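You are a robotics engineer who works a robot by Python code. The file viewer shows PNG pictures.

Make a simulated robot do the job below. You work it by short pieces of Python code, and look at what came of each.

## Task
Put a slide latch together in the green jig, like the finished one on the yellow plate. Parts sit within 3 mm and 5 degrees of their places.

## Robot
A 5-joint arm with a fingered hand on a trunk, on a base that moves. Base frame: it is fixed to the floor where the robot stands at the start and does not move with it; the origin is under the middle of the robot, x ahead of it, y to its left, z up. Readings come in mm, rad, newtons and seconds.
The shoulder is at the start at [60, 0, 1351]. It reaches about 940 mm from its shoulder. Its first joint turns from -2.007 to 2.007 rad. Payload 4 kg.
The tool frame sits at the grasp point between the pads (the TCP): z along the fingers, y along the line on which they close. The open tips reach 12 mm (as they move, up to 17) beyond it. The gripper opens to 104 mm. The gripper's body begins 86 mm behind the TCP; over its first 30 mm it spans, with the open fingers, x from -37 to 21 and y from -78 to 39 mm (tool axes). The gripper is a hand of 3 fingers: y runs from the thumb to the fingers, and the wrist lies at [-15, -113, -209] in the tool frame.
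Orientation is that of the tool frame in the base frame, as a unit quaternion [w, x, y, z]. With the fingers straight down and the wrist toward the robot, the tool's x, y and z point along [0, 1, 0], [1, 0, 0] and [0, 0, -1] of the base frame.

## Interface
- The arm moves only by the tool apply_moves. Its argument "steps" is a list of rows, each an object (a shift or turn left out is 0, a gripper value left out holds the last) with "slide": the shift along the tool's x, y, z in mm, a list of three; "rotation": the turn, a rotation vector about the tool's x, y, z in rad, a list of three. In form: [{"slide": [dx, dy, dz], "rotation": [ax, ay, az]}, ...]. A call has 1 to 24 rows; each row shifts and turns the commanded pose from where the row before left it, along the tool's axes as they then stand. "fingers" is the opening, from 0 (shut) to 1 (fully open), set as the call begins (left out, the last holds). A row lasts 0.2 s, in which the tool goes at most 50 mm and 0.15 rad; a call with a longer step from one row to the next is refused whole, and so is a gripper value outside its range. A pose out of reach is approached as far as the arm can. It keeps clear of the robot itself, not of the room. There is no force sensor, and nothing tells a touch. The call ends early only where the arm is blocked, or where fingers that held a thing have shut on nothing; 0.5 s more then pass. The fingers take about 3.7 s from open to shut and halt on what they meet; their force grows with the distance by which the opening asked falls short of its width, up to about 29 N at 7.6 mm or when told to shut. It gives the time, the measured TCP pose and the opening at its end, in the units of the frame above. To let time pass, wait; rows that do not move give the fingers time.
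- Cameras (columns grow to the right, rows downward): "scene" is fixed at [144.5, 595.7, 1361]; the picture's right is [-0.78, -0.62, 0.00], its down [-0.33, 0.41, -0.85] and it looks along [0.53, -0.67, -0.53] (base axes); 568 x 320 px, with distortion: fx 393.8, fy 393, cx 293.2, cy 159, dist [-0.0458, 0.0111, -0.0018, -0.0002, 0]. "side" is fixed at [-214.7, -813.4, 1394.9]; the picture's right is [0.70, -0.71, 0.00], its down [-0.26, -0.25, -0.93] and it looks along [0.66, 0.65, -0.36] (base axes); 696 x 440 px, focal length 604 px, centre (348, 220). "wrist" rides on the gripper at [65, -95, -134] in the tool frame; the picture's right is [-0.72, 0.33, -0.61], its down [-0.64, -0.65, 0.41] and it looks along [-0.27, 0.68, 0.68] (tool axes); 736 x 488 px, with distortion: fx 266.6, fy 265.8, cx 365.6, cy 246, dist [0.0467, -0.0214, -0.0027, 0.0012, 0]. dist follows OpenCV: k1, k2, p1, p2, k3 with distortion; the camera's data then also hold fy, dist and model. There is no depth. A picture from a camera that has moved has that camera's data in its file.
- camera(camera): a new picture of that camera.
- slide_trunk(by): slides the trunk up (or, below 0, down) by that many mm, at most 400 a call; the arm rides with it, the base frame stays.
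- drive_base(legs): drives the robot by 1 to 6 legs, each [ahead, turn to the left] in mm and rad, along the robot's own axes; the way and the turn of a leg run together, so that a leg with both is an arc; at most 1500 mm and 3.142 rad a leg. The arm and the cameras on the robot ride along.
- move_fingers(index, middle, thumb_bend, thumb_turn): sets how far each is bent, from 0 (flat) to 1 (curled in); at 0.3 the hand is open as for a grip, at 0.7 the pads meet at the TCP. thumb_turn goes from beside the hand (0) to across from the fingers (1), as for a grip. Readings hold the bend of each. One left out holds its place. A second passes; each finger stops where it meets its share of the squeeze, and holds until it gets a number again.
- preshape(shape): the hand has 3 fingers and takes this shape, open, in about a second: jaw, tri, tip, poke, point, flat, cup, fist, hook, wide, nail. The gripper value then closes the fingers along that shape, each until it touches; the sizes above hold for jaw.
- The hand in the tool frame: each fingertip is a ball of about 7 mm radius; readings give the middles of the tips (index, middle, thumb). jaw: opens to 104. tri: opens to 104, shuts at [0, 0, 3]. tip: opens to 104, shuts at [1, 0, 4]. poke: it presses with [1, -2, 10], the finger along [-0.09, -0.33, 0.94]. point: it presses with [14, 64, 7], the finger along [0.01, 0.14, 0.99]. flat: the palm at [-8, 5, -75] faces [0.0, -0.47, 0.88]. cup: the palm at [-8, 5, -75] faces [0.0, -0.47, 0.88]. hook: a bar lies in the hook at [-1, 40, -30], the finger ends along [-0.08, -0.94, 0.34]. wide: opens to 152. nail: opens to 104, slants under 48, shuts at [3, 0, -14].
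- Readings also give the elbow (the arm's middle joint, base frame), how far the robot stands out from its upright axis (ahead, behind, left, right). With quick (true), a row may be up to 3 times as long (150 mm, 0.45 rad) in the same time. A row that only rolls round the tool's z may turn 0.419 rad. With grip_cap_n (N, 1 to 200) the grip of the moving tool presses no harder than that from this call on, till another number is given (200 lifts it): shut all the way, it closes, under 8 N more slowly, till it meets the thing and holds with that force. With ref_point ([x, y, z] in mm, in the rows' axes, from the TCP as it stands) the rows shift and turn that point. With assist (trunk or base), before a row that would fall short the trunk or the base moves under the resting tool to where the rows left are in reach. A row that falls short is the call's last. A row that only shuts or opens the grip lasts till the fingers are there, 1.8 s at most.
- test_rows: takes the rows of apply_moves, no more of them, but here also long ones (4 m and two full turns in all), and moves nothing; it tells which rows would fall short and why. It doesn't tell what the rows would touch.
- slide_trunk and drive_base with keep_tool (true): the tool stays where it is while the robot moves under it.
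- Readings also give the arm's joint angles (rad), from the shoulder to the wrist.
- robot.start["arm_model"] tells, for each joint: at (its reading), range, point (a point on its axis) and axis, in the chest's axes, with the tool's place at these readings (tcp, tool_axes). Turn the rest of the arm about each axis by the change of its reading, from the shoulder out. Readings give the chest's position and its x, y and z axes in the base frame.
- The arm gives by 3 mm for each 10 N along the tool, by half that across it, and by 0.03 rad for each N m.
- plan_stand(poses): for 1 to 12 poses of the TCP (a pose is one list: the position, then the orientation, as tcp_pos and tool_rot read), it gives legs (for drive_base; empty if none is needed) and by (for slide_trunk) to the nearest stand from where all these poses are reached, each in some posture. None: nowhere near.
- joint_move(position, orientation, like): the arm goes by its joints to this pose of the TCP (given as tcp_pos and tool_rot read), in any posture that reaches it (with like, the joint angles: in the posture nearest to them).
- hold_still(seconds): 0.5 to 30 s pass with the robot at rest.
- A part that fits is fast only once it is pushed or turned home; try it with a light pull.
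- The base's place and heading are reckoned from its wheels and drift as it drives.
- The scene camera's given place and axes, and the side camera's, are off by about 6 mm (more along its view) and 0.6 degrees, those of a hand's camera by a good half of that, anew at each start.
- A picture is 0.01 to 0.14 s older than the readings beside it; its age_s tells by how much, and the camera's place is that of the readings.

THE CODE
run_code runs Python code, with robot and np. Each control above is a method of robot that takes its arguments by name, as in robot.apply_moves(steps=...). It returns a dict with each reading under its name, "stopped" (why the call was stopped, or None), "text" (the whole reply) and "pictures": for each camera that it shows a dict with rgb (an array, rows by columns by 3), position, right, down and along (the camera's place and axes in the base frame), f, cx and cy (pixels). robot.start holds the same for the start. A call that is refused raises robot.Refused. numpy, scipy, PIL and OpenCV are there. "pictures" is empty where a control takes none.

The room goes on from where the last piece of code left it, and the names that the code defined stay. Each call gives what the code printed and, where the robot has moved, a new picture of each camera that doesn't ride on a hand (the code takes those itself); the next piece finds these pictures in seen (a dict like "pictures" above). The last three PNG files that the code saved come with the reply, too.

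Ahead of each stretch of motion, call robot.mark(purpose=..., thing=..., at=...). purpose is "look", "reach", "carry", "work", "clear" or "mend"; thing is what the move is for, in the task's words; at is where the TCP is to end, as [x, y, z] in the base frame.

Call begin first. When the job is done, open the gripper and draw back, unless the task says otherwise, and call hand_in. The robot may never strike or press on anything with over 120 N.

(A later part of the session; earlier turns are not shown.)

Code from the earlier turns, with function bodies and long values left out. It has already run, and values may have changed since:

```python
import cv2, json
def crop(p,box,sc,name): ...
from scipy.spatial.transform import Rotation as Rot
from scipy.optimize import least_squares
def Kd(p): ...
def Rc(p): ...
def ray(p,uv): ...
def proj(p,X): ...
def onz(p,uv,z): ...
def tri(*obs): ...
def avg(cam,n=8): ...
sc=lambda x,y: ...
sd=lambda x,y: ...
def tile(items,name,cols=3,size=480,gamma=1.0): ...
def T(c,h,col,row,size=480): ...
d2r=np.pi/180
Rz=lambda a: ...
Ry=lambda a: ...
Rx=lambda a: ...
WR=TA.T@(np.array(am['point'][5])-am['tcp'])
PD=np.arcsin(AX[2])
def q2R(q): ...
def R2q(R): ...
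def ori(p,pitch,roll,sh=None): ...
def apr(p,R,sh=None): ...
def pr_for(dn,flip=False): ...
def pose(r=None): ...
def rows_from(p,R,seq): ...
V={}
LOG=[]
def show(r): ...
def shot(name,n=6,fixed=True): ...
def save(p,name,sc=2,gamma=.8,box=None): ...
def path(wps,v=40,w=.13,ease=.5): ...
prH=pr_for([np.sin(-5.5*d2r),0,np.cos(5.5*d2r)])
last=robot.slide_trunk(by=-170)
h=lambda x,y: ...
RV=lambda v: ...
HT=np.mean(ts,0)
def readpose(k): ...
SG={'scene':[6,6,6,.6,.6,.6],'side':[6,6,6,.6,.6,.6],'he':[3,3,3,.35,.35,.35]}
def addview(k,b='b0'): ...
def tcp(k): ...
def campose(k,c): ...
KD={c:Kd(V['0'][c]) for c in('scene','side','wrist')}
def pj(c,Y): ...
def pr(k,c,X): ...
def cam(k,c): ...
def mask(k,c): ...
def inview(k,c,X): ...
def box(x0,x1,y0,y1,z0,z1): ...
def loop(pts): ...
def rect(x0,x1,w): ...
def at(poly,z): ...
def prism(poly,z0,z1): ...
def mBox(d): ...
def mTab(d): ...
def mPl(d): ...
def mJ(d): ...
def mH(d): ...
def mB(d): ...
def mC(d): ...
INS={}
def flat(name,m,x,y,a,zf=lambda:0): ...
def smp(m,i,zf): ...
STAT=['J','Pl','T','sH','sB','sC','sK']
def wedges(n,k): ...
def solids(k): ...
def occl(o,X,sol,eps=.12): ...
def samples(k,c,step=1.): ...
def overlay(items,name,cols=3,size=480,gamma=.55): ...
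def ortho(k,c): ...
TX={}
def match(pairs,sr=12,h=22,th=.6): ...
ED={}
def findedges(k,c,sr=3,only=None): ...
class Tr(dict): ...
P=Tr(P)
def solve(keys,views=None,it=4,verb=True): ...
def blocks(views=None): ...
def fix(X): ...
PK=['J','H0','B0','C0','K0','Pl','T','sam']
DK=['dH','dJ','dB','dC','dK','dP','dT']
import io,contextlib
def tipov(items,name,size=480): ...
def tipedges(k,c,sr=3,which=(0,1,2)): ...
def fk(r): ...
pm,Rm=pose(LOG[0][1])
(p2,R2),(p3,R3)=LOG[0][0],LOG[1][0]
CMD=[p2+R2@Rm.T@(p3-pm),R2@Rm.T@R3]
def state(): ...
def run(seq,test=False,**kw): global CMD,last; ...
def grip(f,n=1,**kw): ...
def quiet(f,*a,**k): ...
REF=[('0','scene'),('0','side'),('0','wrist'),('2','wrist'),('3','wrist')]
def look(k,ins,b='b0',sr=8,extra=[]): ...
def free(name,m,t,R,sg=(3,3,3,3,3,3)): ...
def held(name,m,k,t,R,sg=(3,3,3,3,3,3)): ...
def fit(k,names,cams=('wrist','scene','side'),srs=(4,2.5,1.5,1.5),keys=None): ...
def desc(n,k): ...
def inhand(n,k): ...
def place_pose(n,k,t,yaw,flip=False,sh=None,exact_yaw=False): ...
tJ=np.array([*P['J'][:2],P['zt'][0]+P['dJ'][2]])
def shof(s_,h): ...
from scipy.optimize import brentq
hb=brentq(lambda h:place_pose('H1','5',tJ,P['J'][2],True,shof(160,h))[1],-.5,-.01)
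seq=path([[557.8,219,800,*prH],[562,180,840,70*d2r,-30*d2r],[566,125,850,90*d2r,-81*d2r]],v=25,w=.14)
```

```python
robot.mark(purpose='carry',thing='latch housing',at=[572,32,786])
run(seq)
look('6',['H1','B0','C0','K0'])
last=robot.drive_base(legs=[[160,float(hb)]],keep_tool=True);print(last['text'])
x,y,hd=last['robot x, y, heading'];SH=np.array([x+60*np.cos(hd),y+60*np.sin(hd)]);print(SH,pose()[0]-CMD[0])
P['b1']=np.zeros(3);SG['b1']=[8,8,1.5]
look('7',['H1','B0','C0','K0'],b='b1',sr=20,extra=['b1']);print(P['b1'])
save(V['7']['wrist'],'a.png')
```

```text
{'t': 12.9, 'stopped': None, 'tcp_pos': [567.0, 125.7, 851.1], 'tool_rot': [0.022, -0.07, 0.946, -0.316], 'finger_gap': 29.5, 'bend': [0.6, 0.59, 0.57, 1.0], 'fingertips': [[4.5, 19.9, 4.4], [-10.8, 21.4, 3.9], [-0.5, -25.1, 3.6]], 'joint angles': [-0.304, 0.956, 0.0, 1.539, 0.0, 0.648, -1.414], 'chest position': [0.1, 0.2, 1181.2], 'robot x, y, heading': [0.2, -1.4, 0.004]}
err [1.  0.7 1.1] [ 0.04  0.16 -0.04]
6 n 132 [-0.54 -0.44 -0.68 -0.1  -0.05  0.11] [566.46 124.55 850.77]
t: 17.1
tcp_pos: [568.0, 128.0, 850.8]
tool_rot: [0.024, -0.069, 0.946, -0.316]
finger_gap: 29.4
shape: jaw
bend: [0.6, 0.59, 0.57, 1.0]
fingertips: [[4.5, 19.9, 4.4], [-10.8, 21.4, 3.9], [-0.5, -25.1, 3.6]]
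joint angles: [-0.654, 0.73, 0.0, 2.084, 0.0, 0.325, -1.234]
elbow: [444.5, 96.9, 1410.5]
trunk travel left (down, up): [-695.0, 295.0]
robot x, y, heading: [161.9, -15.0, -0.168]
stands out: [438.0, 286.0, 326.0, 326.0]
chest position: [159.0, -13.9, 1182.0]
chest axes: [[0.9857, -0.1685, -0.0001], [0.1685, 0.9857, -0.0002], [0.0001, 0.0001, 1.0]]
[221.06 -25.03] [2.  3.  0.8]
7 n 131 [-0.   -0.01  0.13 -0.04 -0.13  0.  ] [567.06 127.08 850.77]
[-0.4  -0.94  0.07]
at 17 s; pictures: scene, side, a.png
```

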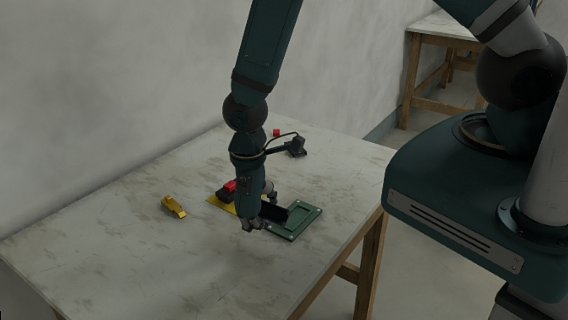

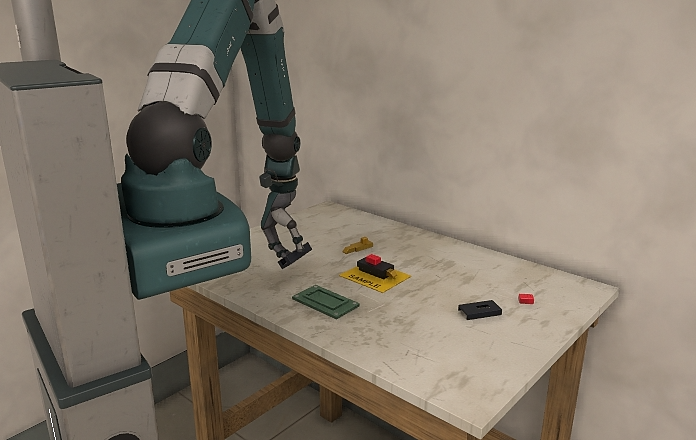

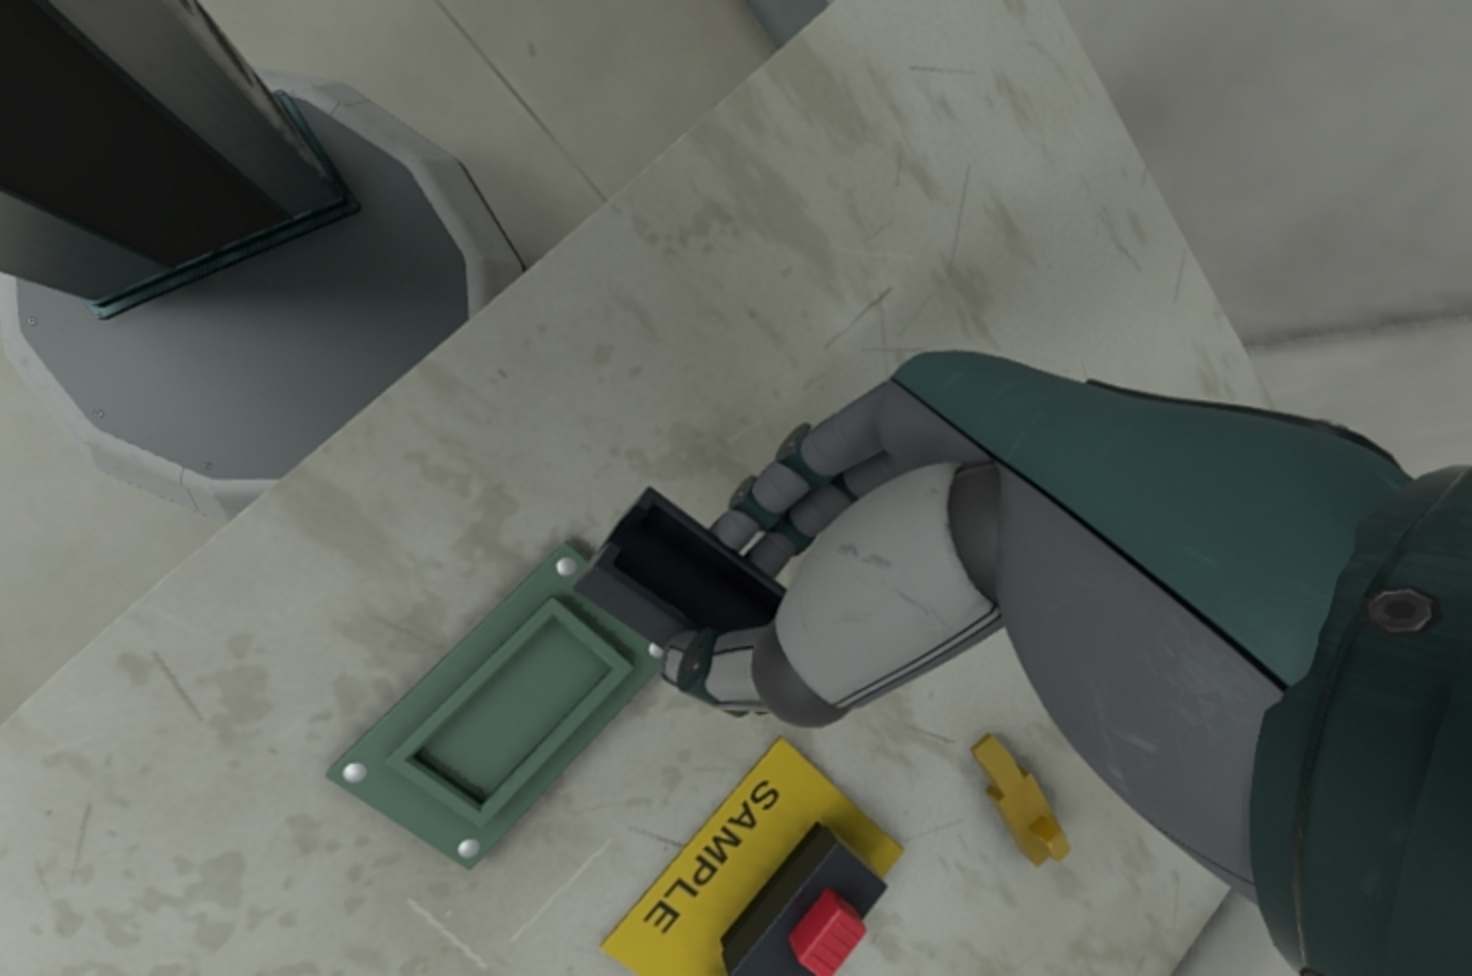

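```python
SH=np.array(last['chest position'][:2])+60*np.array(last['chest axes'][0][:2]);print(SH,np.array(apr(*pose()))/d2r)
def mask(k,c):
    if 'm'+c in V[k]:return V[k]['m'+c]
    im=V[k][c]['rgb'];m=np.ones(im.shape[:2],np.uint8);p,R=tcp(k);o,Rr=campose(k,c);ft=np.array(V[k]['r']['fingertips']);segs=[];W=lambda x:p+R@np.array(x,float)
    for t in ft[:2]:
        b=np.array([t[0],45,-68.]);mid=np.array([t[0],min(t[1]*.45+38,64),-38+(59-t[1])*.1]);d=(t*.6+mid*.4)+[0,3,0]
        segs+=[(W(t),W(d),6.8,8),(W(d),W(mid),8.5,9.5),(W(mid),W(b),9,10)]
    t=ft[2];d=t+(np.array([0,-46,-50])-t)*.3
    segs+=[(W(t),W(d),8,10.5),(W(d),W([0,-42,-55]),10.5,11)]
    if c=='wrist':
        cv2.fillPoly(m,[np.array([(1472,460),(1410,470),(1340,415),(1090,375),(960,345),(915,350),(885,380),(870,480),(810,540),(770,615),(745,680),(760,735),(800,757),(850,740),(965,665),(1010,640),(1120,790),(1300,900),(1310,976),(1472,976)])//2],0)
    else:
        w=p+R@WR;e=np.array(V[k]['r']['elbow']);segs+=[(w,e,55,70),(w,W([0,-30,-110]),50,35),(W([0,-30,-100]),W([0,40,-75]),32,22),(p+R@HT,w,28,20),(W([0,-42,-55]),W([0,-40,-90]),13,24)]
    for a,b,r0,r1 in segs:
        for u in np.linspace(0,1,12):
            Y=(a+(b-a)*u-o)@Rr
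            if Y[2]>30 and np.abs(Y[:2]/Y[2]).max()<1.2:q=pj(c,Y);cv2.circle(m,(int(q[0]*8),int(q[1]*8)),int(8*(r0+(r1-r0)*u)*KD[c][0][0,0]/Y[2]),0,-1,8,3)
    m=cv2.erode(m,np.ones((5,5) if c=='wrist' else (3,3),np.uint8));m[:4]=0;m[-4:]=0;m[:,:4]=0;m[:,-4:]=0;V[k]['m'+c]=m;return m
for k in V:
    for c in('wrist','scene','side'):V[k].pop('m'+c,None)
held('H2','H','7',*INS['H1'][1]('7'))
for k in '67':V[k]['ins']=STAT+['H2','B0','C0','K0']
fit('7',['H2']);fit('6',['H2'],srs=(1.5,))
def bundle(ks,more=[],verb=False):
    keys=['scene','side','he','zt','rt']+[b for b in P if b[0]=='b' and b!='b0']+['v'+k for k in V]+PK+DK+more
    for i in range(2):
        for k in ks:findedges(k,'wrist',1.5)
        for c in('scene','side'):findedges('0',c,1.5)
        solve(keys,it=2,verb=verb and i==1)
for k in '4567':
    for c in('scene','side'):tipedges(k,c,1.5) if k=='4' else None
REF+=[('7','wrist')]
bundle('012347',['H1','H2'],True)
for n in('H1','H2'):
    t,R=inhand(n,'7');print(n,t,Rot.from_matrix(R@np.diag([1,-1,-1])).as_rotvec()/d2r)
overlay([('7',c,'H2',60) for c in('wrist','scene','side')]+[('7','wrist','B0',80),('7','wrist','sK',70),('7','wrist','J',75)],'a.png')
```

```text
[218.14 -24.01] [ 27.74  89.89 -70.64   0.01]
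scene [-2.9  -6.73 -0.74 -0.25  0.03 -0.3 ] +- [0.92 0.91 0.86 0.01 0.02 0.08]
side [10.68  7.45 -3.53 -0.11 -0.23  0.18] +- [1.67 1.67 0.92 0.01 0.01 0.08]
he [-0.11  0.45  3.36  0.38 -0.27 -0.04] +- [0.29 0.29 0.4  0.06 0.07 0.09]
zt [760.58] +- [0.43]
rt [6.27 7.94] +- [0.19 0.26]
b1 [-0.01 -0.59  0.06] +- [0.78 1.18 0.16]
v0 [-0.22  0.93 -0.17  0.02  0.04  0.04] +- [0.56 0.56 0.42 0.07 0.07 0.07]
v1 [-0.47 -0.3   0.87  0.07 -0.01  0.06] +- [0.56 0.56 0.3  0.07 0.07 0.07]
v2 [-0.43  0.61 -0.09  0.1   0.04  0.02] +- [0.32 0.32 0.27 0.07 0.06 0.07]
v3 [ 1.27 -0.06  0.45 -0.05 -0.08  0.09] +- [0.33 0.34 0.27 0.07 0.06 0.07]
v4 [ 0.02 -0.13 -0.12  0.01 -0.04 -0.01] +- [0.32 0.33 0.27 0.07 0.06 0.07]
v5 [-0.05 -0.22  0.01  0.02 -0.06 -0.02] +- [0.33 0.33 0.28 0.07 0.06 0.07]
v6 [-0.1  -0.11 -0.48 -0.09  0.01  0.08] +- [0.34 0.37 0.28 0.07 0.07 0.07]
v7 [-0.   -0.    0.25 -0.01 -0.06  0.  ] +- [0.6  0.6  0.28 0.07 0.07 0.15]
J [573.76  31.47 -86.31] +- [0.36 0.35 0.09]
H0 [558.15 219.7  104.74] +- [0.36 0.34 0.1 ]
B0 [849.25 177.5  172.61] +- [0.76 0.54 0.24]
C0 [ 772.67 -224.7   151.13] +- [0.75 0.68 0.28]
K0 [ 884.41 -268.22  -48.  ] +- [0.91 0.83 1.51]
Pl [742.5   42.58 -86.17] +- [0.5  0.43 0.11]
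T [752.26  37.14 -86.18] +- [0.61 0.54 0.1 ]
sam [755.65  50.99 -86.21  -9.23  -1.86  -8.01  10.49  25.48] +- [0.5  0.47 0.18 0.76 0.19 0.22 0.2  0.18]
dH [75.26 34.73 19.71 27.82  4.11  4.4   7.54 16.27] +- [0.14 0.1  0.11 0.12 0.15 0.19 0.18 0.3 ]
dJ [129.17  73.58   7.42  76.15  36.66   6.28   5.34] +- [0.2  0.13 0.07 0.16 0.11 0.07 0.06]
dB [19.   37.05 56.1  65.43 25.91 15.95 11.95  3.16 16.01 11.69 25.36] +- [0.59 0.71 0.78 0.54 0.29 0.36 0.22 0.9  0.69 0.52 0.37]
dC [78.32 42.09 13.18  3.69  2.77 -8.47 21.52 11.96] +- [0.22 0.19 0.17 0.1  0.1  0.66 0.86 0.73]
dK [29.1  21.69 12.14] +- [0.26 0.21 0.16]
dP [129.67 112.26   2.18] +- [0.23 0.27 0.11]
dT [908.77 620.22] +- [1.42 1.15]
H1 [-0.14 -1.48 -0.27  0.35 -0.72  1.07] +- [0.2  0.28 0.39 0.44 0.36 0.27]
H2 [-0.02  0.08  0.48 -0.3   0.05 -0.05] +- [0.19 0.23 0.37 0.33 0.25 0.22]
med res 0.19960611118198374
H1 [-0.72 -1.72 18.17] [ 0.38 -6.08  0.67]
H2 [-0.75 -1.82 18.37] [ 0.18 -6.09  0.7 ]
at 17 s; pictures: a.png
```

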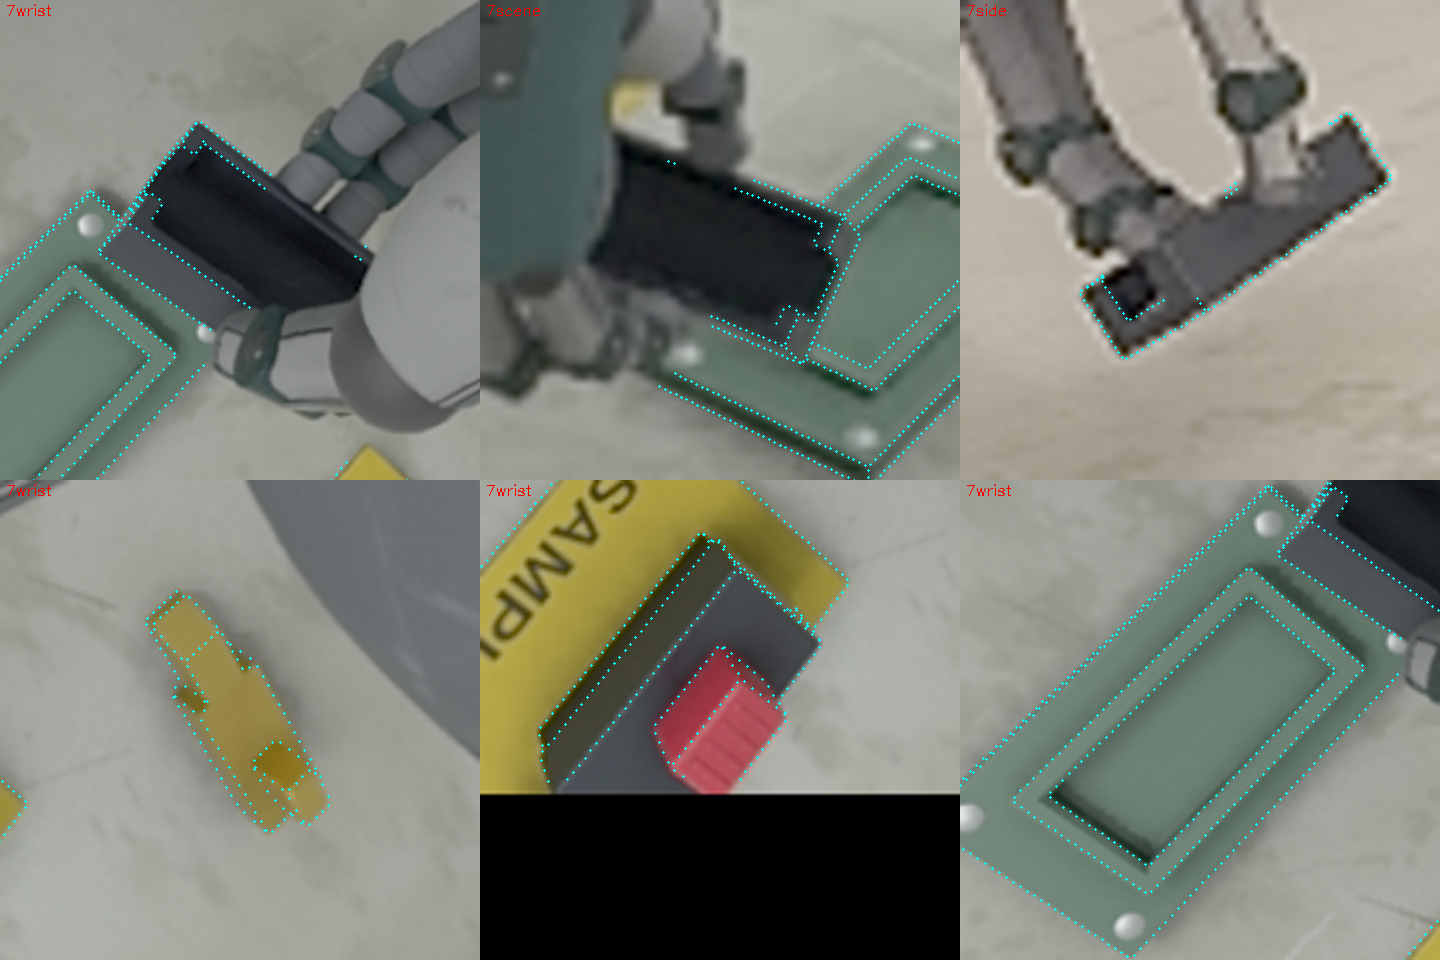

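```python
p,R=pose();CMD=[p-[.6,.3,.7],R]
tJ=np.array([*P['J'][:2],P['zt'][0]+P['dJ'][2]])
x,e,ypr=place_pose('H2','7',tJ,P['J'][2],True,exact_yaw=True);print(x,e,ypr)
up=lambda x,h:x+np.array([0,0,h,0,0])
seq=path([[570,55,835,117*d2r,-145*d2r],up(x,24),up(x,12)],v=25,w=.14)
run(seq)
look('8',['H2','B0','C0','K0'],b='b1')
def relJ(n,k):
    t,R=INS[n][1](k);tj,Rj=INS['J'][1](k);d=Rj.T@(t-tj)-[0,0,P['dJ'][2]];a=Rot.from_matrix(Rj.T@R).as_euler('ZYX',degrees=True);print(n,'in jig frame',d,'ypr',a);return d,a
fit('8',['H2','J'],keys=['v8','H2'],srs=(2,1.5));relJ('H2','8')
overlay([('8',c,'J',70) for c in('wrist','scene','side')],'a.png')
```

```text
[571.92  32.56 786.34   2.23  -2.96] 1.5744035230942609e-06 [-86.31  -0.08   0.01]
{'t': 20.4, 'stopped': None, 'tcp_pos': [571.4, 31.4, 798.7], 'tool_rot': [0.036, 0.732, -0.679, 0.039], 'finger_gap': 29.4, 'bend': [0.6, 0.59, 0.57, 1.0], 'fingertips': [[4.5, 19.9, 4.4], [-10.8, 21.4, 3.9], [-0.5, -25.1, 3.6]], 'joint angles': [-0.386, 1.038, 0.0, 1.735, 0.0, 1.021, -2.965], 'chest position': [158.9, -13.9, 1182.0], 'robot x, y, heading': [161.9, -15.0, -0.168]}
err [-0.52 -1.16  0.36] [ 0.09 -0.21 -0.07]
8 n 112 [ 1.17  1.16 -0.21 -0.04 -0.06 -0.01] [572.19  32.8  798.43]
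H2 in jig frame [ 0.07  0.12 11.43] ypr [ 0.59 -1.01 -0.28]
at 20 s; pictures: scene, side, a.png
```

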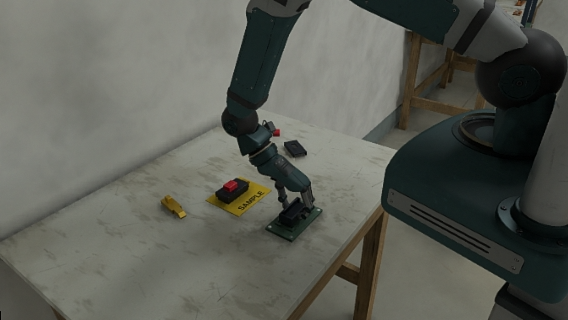

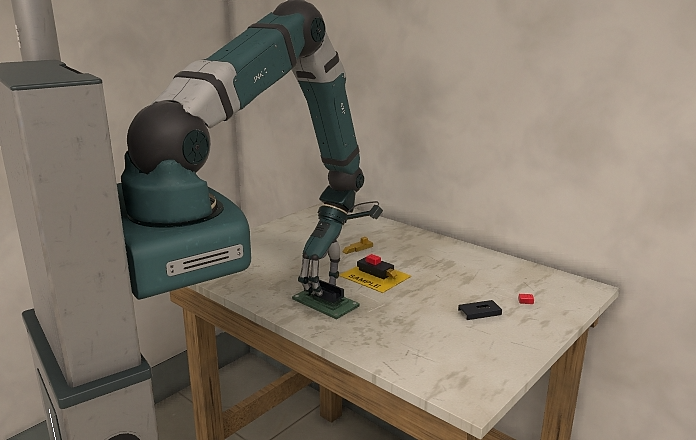

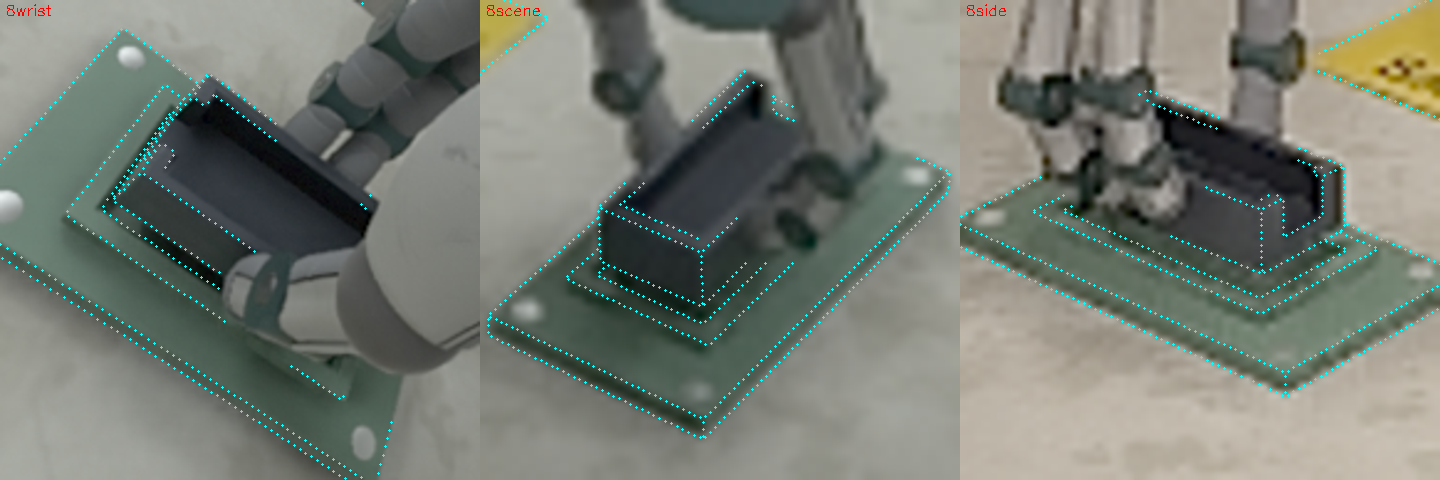

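```python
def aim(n,k,t,Rt,w=(1,1,3)):
    th,Rh=inhand(n,k);p,R=tcp(k);cp,cR=V[k]['cmd'];dp=p-cp;dR=R@cR.T
    def f(x):
        R2=dR@ori(x[:3],*x[3:]);return np.r_[x[:3]+dp+R2@th-t,Rot.from_matrix(Rt.T@R2@Rh).as_rotvec()/d2r*w]
    r=least_squares(f,state(),x_scale=[1,1,1,.01,.01]);print('aim d',r.x[:3]-state()[:3],(r.x[3:]-state()[3:])/d2r,'left',r.fun[3:]/w);return r.x
RJ=Rz(P['J'][2]*d2r)
x=aim('H2','8',tJ,RJ,w=(1,1,1.5))
run(path([up(x,-.5)],v=4))
look('9',['H2','B0','C0','K0'],b='b1');held('H3','H','9',*INS['H2'][1]('9'));V['9']['ins']=STAT+['H3','B0','C0','K0']
fit('9',['H3','J'],keys=['v9','H3']);relJ('H2','9');relJ('H3','9')
overlay([('9',c,'J',70) for c in('wrist','scene','side')],'a.png')
```

```text
aim d [ -0.23  -0.08 -11.44] [-0.43  0.21] left [ 0.17 -1.07  0.43]
{'t': 21.5, 'stopped': None, 'tcp_pos': [571.6, 32.2, 788.8], 'tool_rot': [0.036, 0.732, -0.679, 0.039], 'finger_gap': 30.0, 'bend': [0.6, 0.6, 0.57, 1.0], 'fingertips': [[5.7, 20.1, 3.7], [-10.9, 19.8, 3.3], [-0.5, -25.1, 3.6]], 'joint angles': [-0.386, 1.065, 0.0, 1.719, 0.0, 1.012, -2.965], 'chest position': [159.7, -13.2, 1182.9], 'robot x, y, heading': [162.0, -15.0, -0.168]}
err [-0.08 -0.28  2.4 ] [0.13 0.24 0.08]
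9 n 108 [-0.01  1.28 -0.01 -0.07  0.01  0.04] [571.54  33.07 788.9 ]
H2 in jig frame [-0.3  -0.6   1.96] ypr [ 0.68 -1.03 -0.33]
H3 in jig frame [-0.67 -0.42  3.51] ypr [-0.14  3.02 -1.49]
at 21 s; pictures: scene, side, a.png
```

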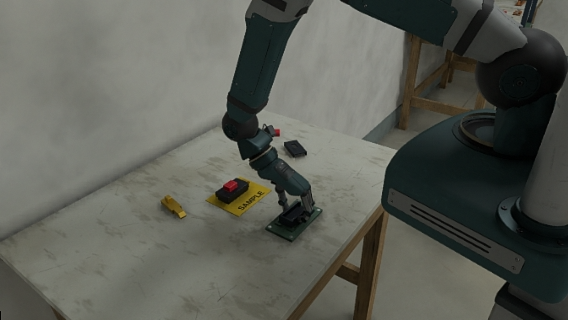

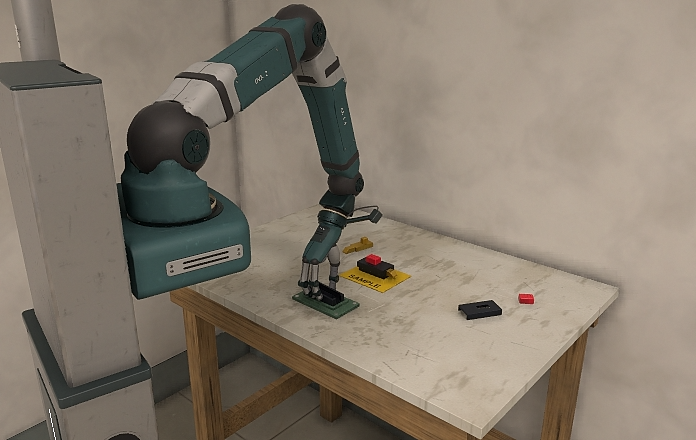

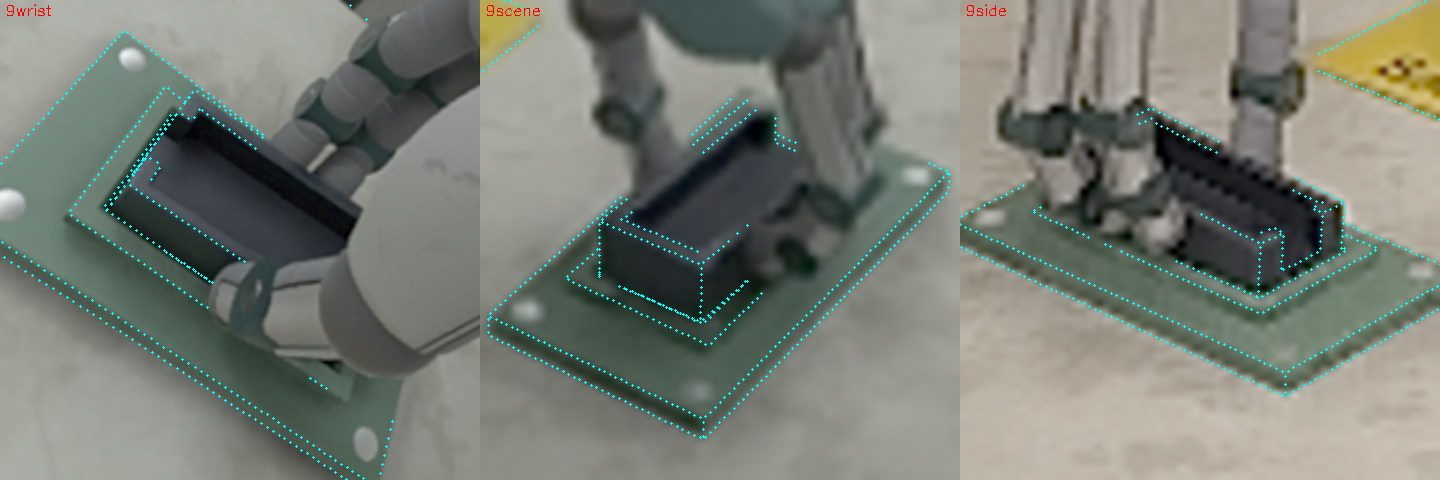

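```python
SG['H3']=[3,3,3,6,6,6];P['H3'][4]-=0
fit('9',['H3','J'],keys=['v9','H3'],srs=(3,3,2,1.5));relJ('H3','9')
robot.mark(purpose='work',thing='latch housing',at=[572,31,786])
x=state();x[:3]+=RJ@[1.8,.3,0]
run(path([up(x,.6)],v=4)+path([x],v=4))
look('10',['H3','B0','C0','K0'],b='b1');held('H4','H','10',*INS['H3'][1]('10'),sg=[3,3,3,6,6,6]);V['10']['ins']=STAT+['H4','B0','C0','K0']
fit('10',['H4','J'],keys=['v10','H4']);relJ('H3','10');relJ('H4','10')
overlay([(k,c,'J',55) for k in('9','10') for c in('wrist','scene','side')],'a.png')
```

```text
H3 in jig frame [-0.71 -0.56  3.21] ypr [-0.29  3.39 -1.3 ]
{'t': 22.0, 'stopped': None, 'tcp_pos': [572.8, 31.2, 787.4], 'tool_rot': [0.037, 0.73, -0.682, 0.042], 'finger_gap': 29.9, 'bend': [0.6, 0.6, 0.57, 1.0], 'fingertips': [[5.1, 19.8, 3.4], [-11.8, 21.7, 4.0], [-0.5, -25.1, 3.6]], 'joint angles': [-0.384, 1.065, 0.0, 1.721, 0.0, 1.005, -2.958], 'chest position': [160.1, -12.8, 1182.6], 'robot x, y, heading': [161.9, -15.0, -0.168]}
err [0.7  0.49 1.  ] [-0.18  0.04 -0.03]
10 n 105 [-0.25  1.12 -0.03  0.04 -0.    0.04] [572.06  32.11 787.24]
H3 in jig frame [ 0.36 -0.04  1.47] ypr [-0.73  3.19 -1.15]
H4 in jig frame [ 2.32 -0.96  1.71] ypr [ 0.06 -1.19 -3.95]
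at 22 s; pictures: scene, side, a.png
```

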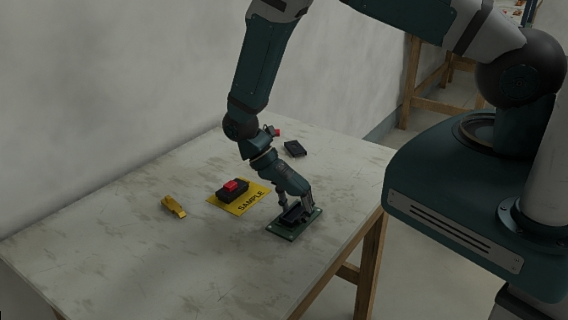

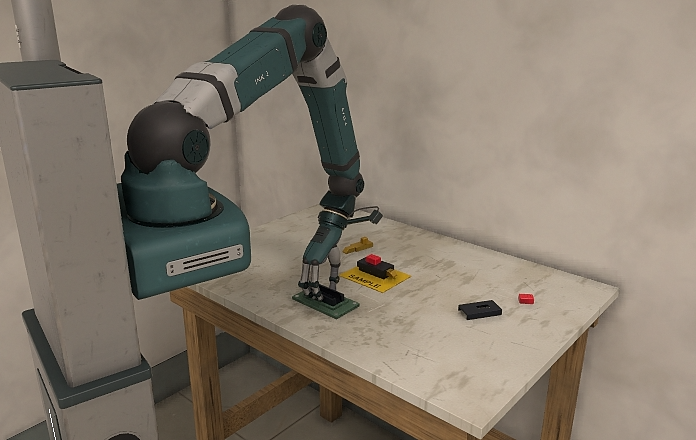

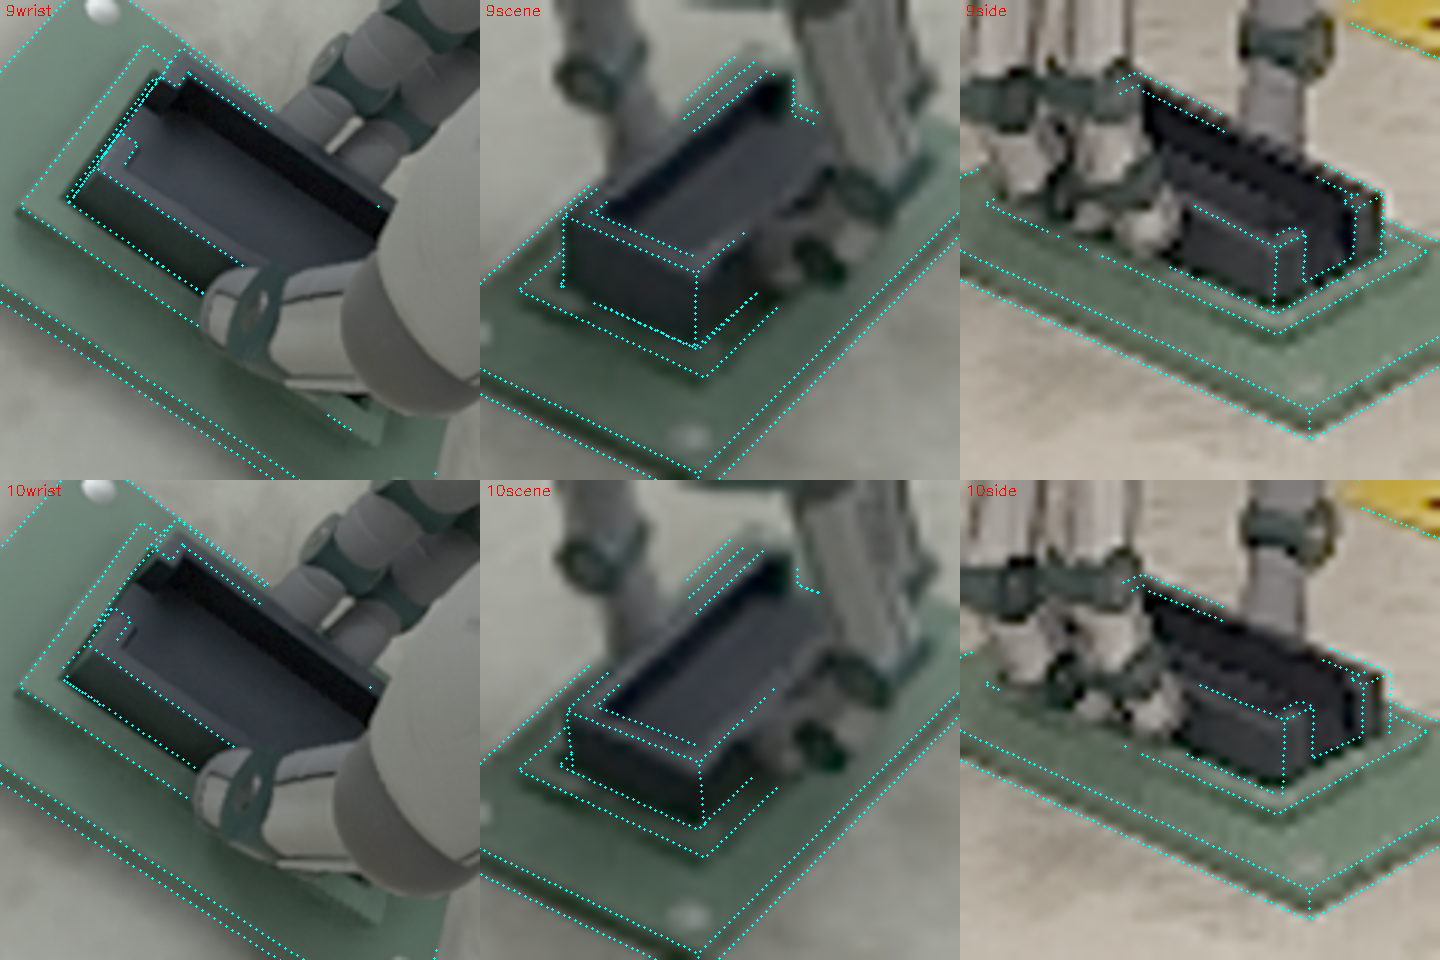

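```python
def drop(names):
    for key in list(ED):
        if key[2] in names:del ED[key]
drop(['H3','H4']);free('H','H',tJ,RJ,sg=[1,1,1,1,1,1]);V['10']['ins']=STAT+['H','B0','C0','K0']
fit('10',['H','J'],keys=['v10','H'],srs=(1.2,1.2));relJ('H','10')
overlay([(k,c,'J',55) for k in('10',) for c in('wrist','scene','side')],'a.png')
for (c,r),k in zip(LOG[-3:],['8','9','10']):print(k,tcp(k)[0]-c[0])
```

```text
H in jig frame [ 0.24 -0.31  0.16] ypr [-0.19  0.25 -0.46]
8 [0.36 0.35 0.05]
9 [-0.12  0.75  2.51]
10 [0.07 1.56 0.82]
at 22 s; pictures: a.png
```

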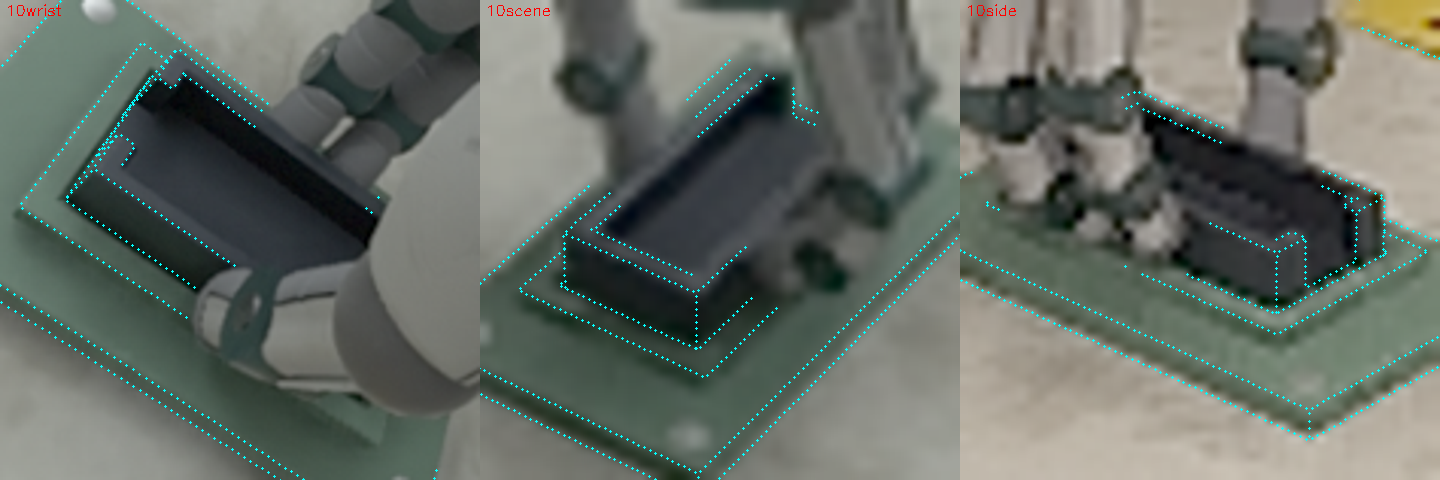

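```python
wrap=lambda a:(a+180)%360-180
R2d=lambda a:np.array([[np.cos(a),-np.sin(a)],[np.sin(a),np.cos(a)]])
def nearest(poly,q):
    A=np.array(poly,float);B=np.roll(A,-1,0);u=np.clip(((q-A)*(B-A)).sum(1)/((B-A)**2).sum(1),0,1);C=A+(B-A)*u[:,None];d=np.linalg.norm(C-q,axis=1);i=d.argmin();return C[i],d[i]
def pstep(o,ball,v,poly,com,c,rad,mu=.9):
    R=R2d(o[2]*d2r);q=R.T@(ball-o[:2]);cp,d=nearest(poly,q);n=(cp-q)/d;vl=R.T@v
    if d>rad or vl@n<=0:return o
    r=cp-com;rp=np.array([-r[1],r[0]]);M=np.eye(2)+np.outer(rp,rp)/c**2;f=np.linalg.solve(M,vl);t=np.array([-n[1],n[0]])
    if abs(f@t)>mu*(f@n):f=n+mu*np.sign(f@t)*t;f*=(vl@n)/((M@f)@n)
    w=rp@f/c**2;a=o[2]*d2r+w;return np.array([*(o[:2]+R@(com+f)-R2d(a)@com),a/d2r])
def psim(o,ball,dirl,goal,sign,poly,com,c,rad):
    o=np.array(o,float);B=[np.array(ball,float)]
    while sign*wrap(goal(o)-o[2])>0 and len(B)<1000:
        v=R2d(o[2]*d2r)@np.array(dirl)/np.linalg.norm(dirl)*.2;o=pstep(o,B[-1],v,poly,com,c,rad);B.append(B[-1]+v)
    return o,np.array(B)
def preplay(o,B,*a):
    o=np.array(o,float)
    for b0,b1 in zip(B,B[1:]):o=pstep(o,b0,b1-b0,*a)
    return o
def tip2tcp(X,tip,pi,ro):
    p=np.array(X,float)
    for _ in range(8):p=X-ori(p,pi,ro)@tip
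    return np.array([*p,pi,ro])
def hdg(X,pi=PD,ro=0):R=ori([X[0],X[1],780],pi,ro);return np.arctan2(R[1,1],R[0,1])/d2r
d=P['dB'];half=[(-d[0],d[4]/2),(d[1],d[4]/2),(d[1],d[5]/2),(d[3]-5,d[5]/2)];polyB=half+[(x,-y) for x,y in half[::-1]];comB=np.array([16.,0])
tB=tJ+RJ@[-8.5,0,P['dH'][6]]
goalB=lambda o:P['J'][2]-hdg(tB)+hdg(o)
o=P['B0'].copy();b0=o[:2]+R2d(o[2]*d2r)@[54,-8-8-4]
for c in(20,26,34):
    o2,B=psim(o,b0,[.2,1],goalB,1,polyB,comB,c,7.8);print(c,o2,len(B)*.2,B[::len(B)//5].round().tolist(),B[-1],R2d(o2[2]*d2r).T@(B[-1]-o2[:2]))
zt=P['zt'][0];prP=(50*d2r,3*d2r)
xh=tip2tcp(np.array([*b0,zt+9.5]),np.array([0,-48.5,2.7]),*prP);print(xh)
x=state()
seq=[(x[:3]+[0,0,h],CMD[1]) for h in(.4,.9,2)];c0=CMD;CMD=list(seq[-1])
seq+=path([up(x,28),[640,95,855,95*d2r,-105*d2r],[790,200,835,56*d2r,-12*d2r],up(xh,14)],v=36,w=.178,ease=.6);CMD=c0
rows=rows_from(*CMD,seq);print(len(seq),max(np.linalg.norm(r['rotation']) for r in rows))
```

```text
20 [845.06 181.83 282.75] 94.80000000000001 [[798.0, 204.0], [794.0, 186.0], [797.0, 168.0], [807.0, 152.0], [823.0, 142.0], [841.0, 138.0]] [841.96 138.17] [ 41.9  -12.66]
26 [853.95 171.08 281.8 ] 110.2 [[798.0, 204.0], [794.0, 183.0], [798.0, 161.0], [810.0, 143.0], [829.0, 131.0], [850.0, 127.0]] [850.02 127.44] [ 41.91 -12.78]
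34 [868.54 152.42 279.83] 136.0 [[798.0, 204.0], [793.0, 178.0], [799.0, 151.0], [814.0, 129.0], [837.0, 114.0]] [863.04 108.82] [ 42.03 -12.87]
[844.39 218.58 775.28   0.87   0.05]
24 0.1695847414641544
at 22 s; pictures: none, as the robot has not moved
```

```python
def chain(seq,wps,**k):
    global CMD
    c0=CMD;CMD=list(seq[-1]);o=seq+path(wps,**k);CMD=c0;return o
seq=chain([(x[:3]+[0,0,h],CMD[1]) for h in(.4,.9,2)],[up(x,28),[625,95,850,95*d2r,-105*d2r],[790,200,835,56*d2r,-12*d2r],up(xh,14)],v=36,w=.145)
robot.mark(purpose='clear',thing='latch housing',at=[float(v) for v in seq[12][0]])
run(seq[:13],fingers=.8)
look('11',['H','B0','C0','K0'],b='b1');fit('11',['H','J'],keys=['v11','H'],srs=(1.5,1.2));d_,a_=relJ('H','11')
if abs(d_[2])<1 and abs(a_).max()<1.2:
    robot.mark(purpose='reach',thing='latch bolt',at=[float(v) for v in xh[:3]])
    run(seq[13:]);look('12',['H','B0','C0','K0'],b='b1');fit('12',['B0'],srs=(2,1.5));desc('B0','12')
    overlay([('11',c,'J',60) for c in('wrist','scene','side')]+[('12',c,'B0',65) for c in('wrist','scene','side')],'a.png');save(V['12']['wrist'],'b.png')
```

```text
{'t': 25.8, 'stopped': None, 'tcp_pos': [628.8, 101.4, 850.5], 'tool_rot': [0.062, -0.277, 0.909, -0.307], 'finger_gap': 85.5, 'bend': [0.38, 0.38, 0.36, 0.98], 'fingertips': [[5.1, 48.9, 4.1], [-11.4, 48.6, 4.4], [0.7, -50.2, 3.5]], 'joint angles': [-0.552, 0.794, 0.0, 1.922, 0.0, 0.485, -1.759], 'chest position': [160.5, -13.2, 1182.4], 'robot x, y, heading': [161.9, -15.0, -0.168]}
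err [-0.64  2.23  0.52] [-0.05  0.13  0.05]
11 n 256 [ 0.96  0.06  1.04 -0.06 -0.06 -0.02] [629.61 101.31 851.55]
H in jig frame [-0.2  -0.39  1.72] ypr [ 0.22 -0.81 -1.42]
at 26 s; pictures: scene, side
```

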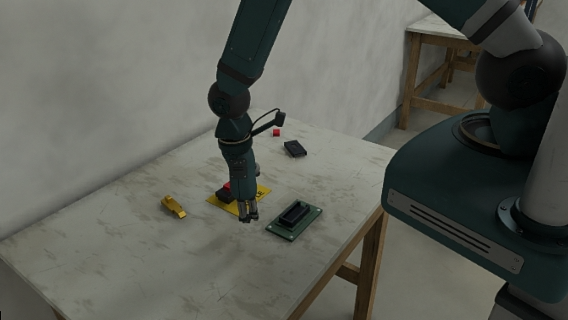

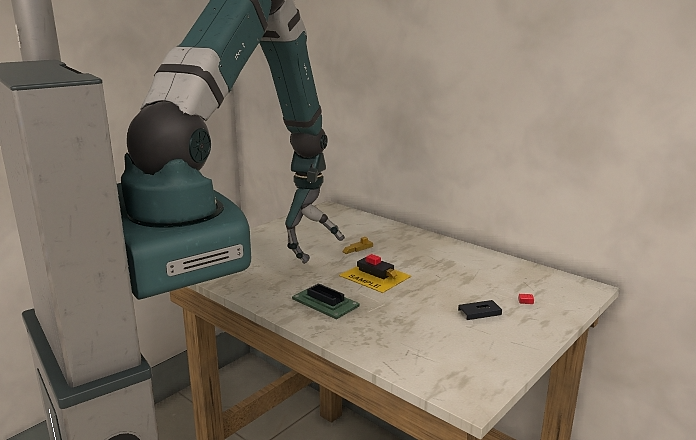

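```python
overlay([('11',c,'J',60) for c in('wrist','scene','side')],'a.png')
P['H'][:]=0
overlay([('11',c,'J',60) for c in('wrist','scene','side')],'b.png')
u,v=pr('11','wrist',tJ).astype(int);save(V['11']['wrist'],'c.png',9,.45,(u-70,v-70,u+70,v+70))
```

```text
at 26 s; pictures: a.png, b.png, c.png
```

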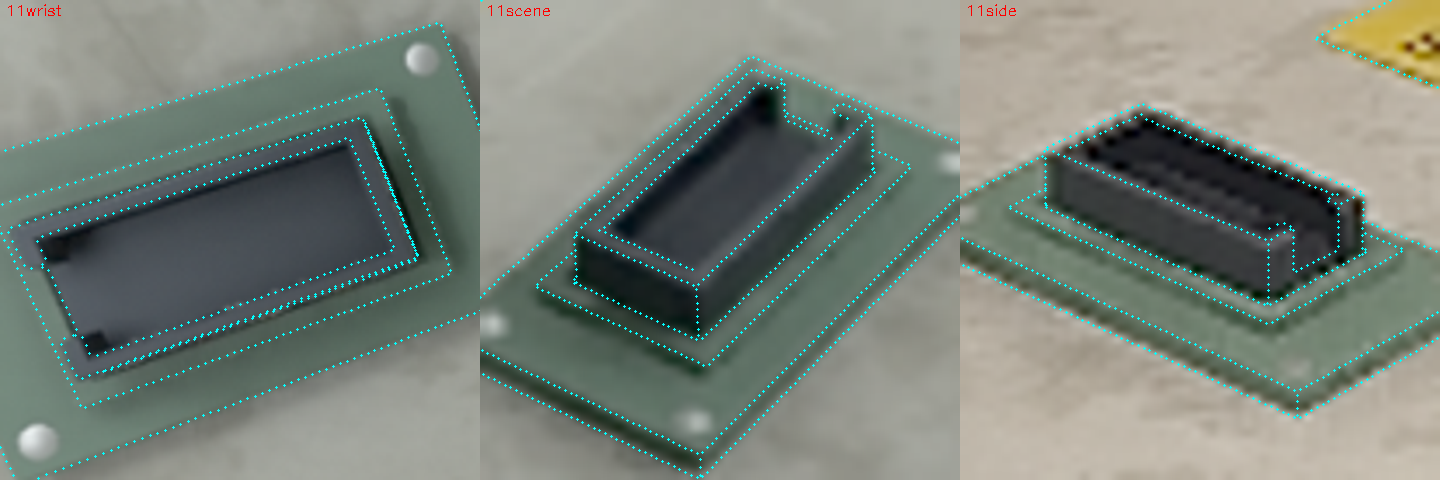

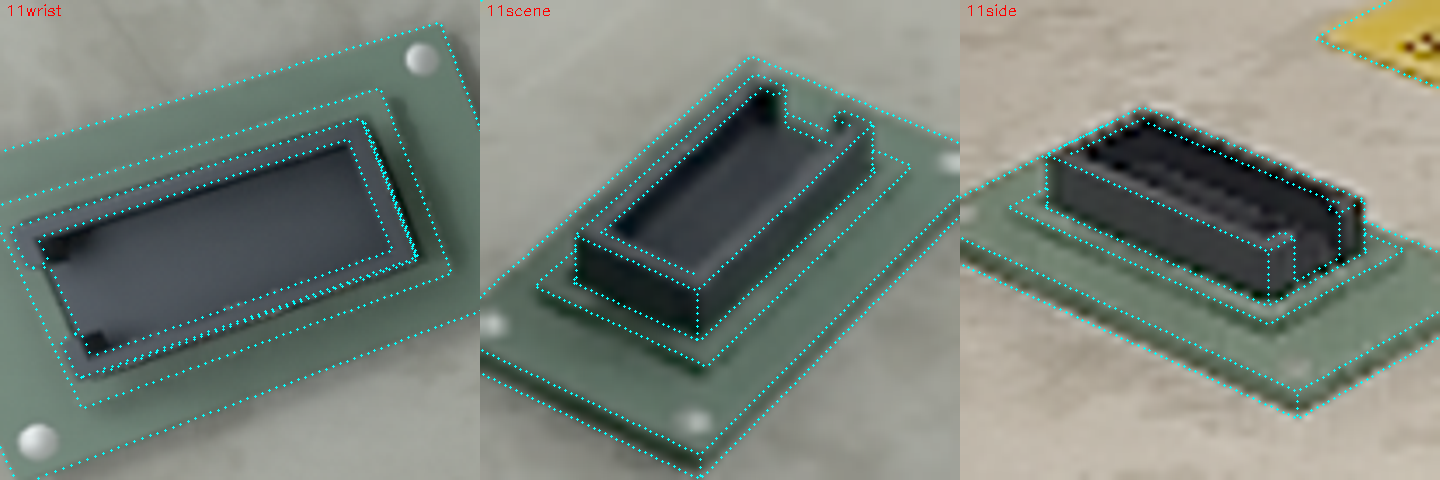

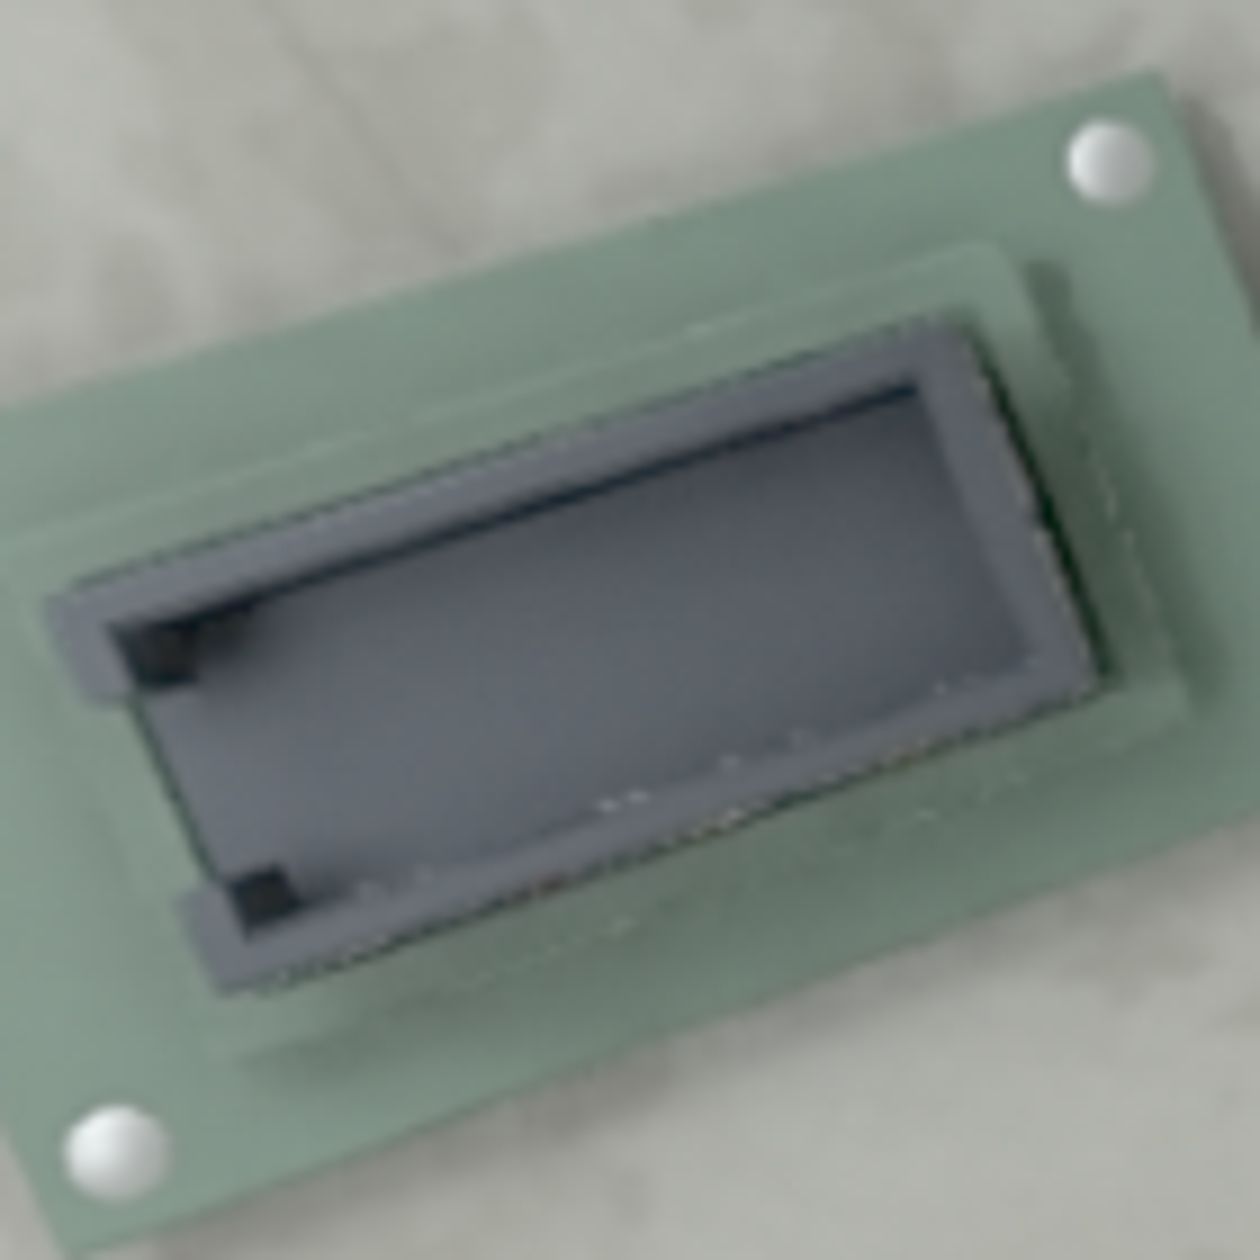

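```python
it=[]
for c,hh in(('side',22),('scene',22)):
    u,v=np.round(pr('11',c,tJ+[0,0,10])).astype(int);a,b=V['10'][c],V['11'][c]
    g=np.median(a['rgb'][v-40:v+40,u-40:u+40]/(b['rgb'][v-40:v+40,u-40:u+40]+1e-3))
    it+=[(a,(u,v),hh),(b,(u,v),hh),({'rgb':np.clip(70+1.5*(b['rgb']*g-a['rgb']),0,255)},(u,v),hh)]
tile(it,'a.png',gamma=.55)
```

```text
at 26 s; pictures: a.png
```

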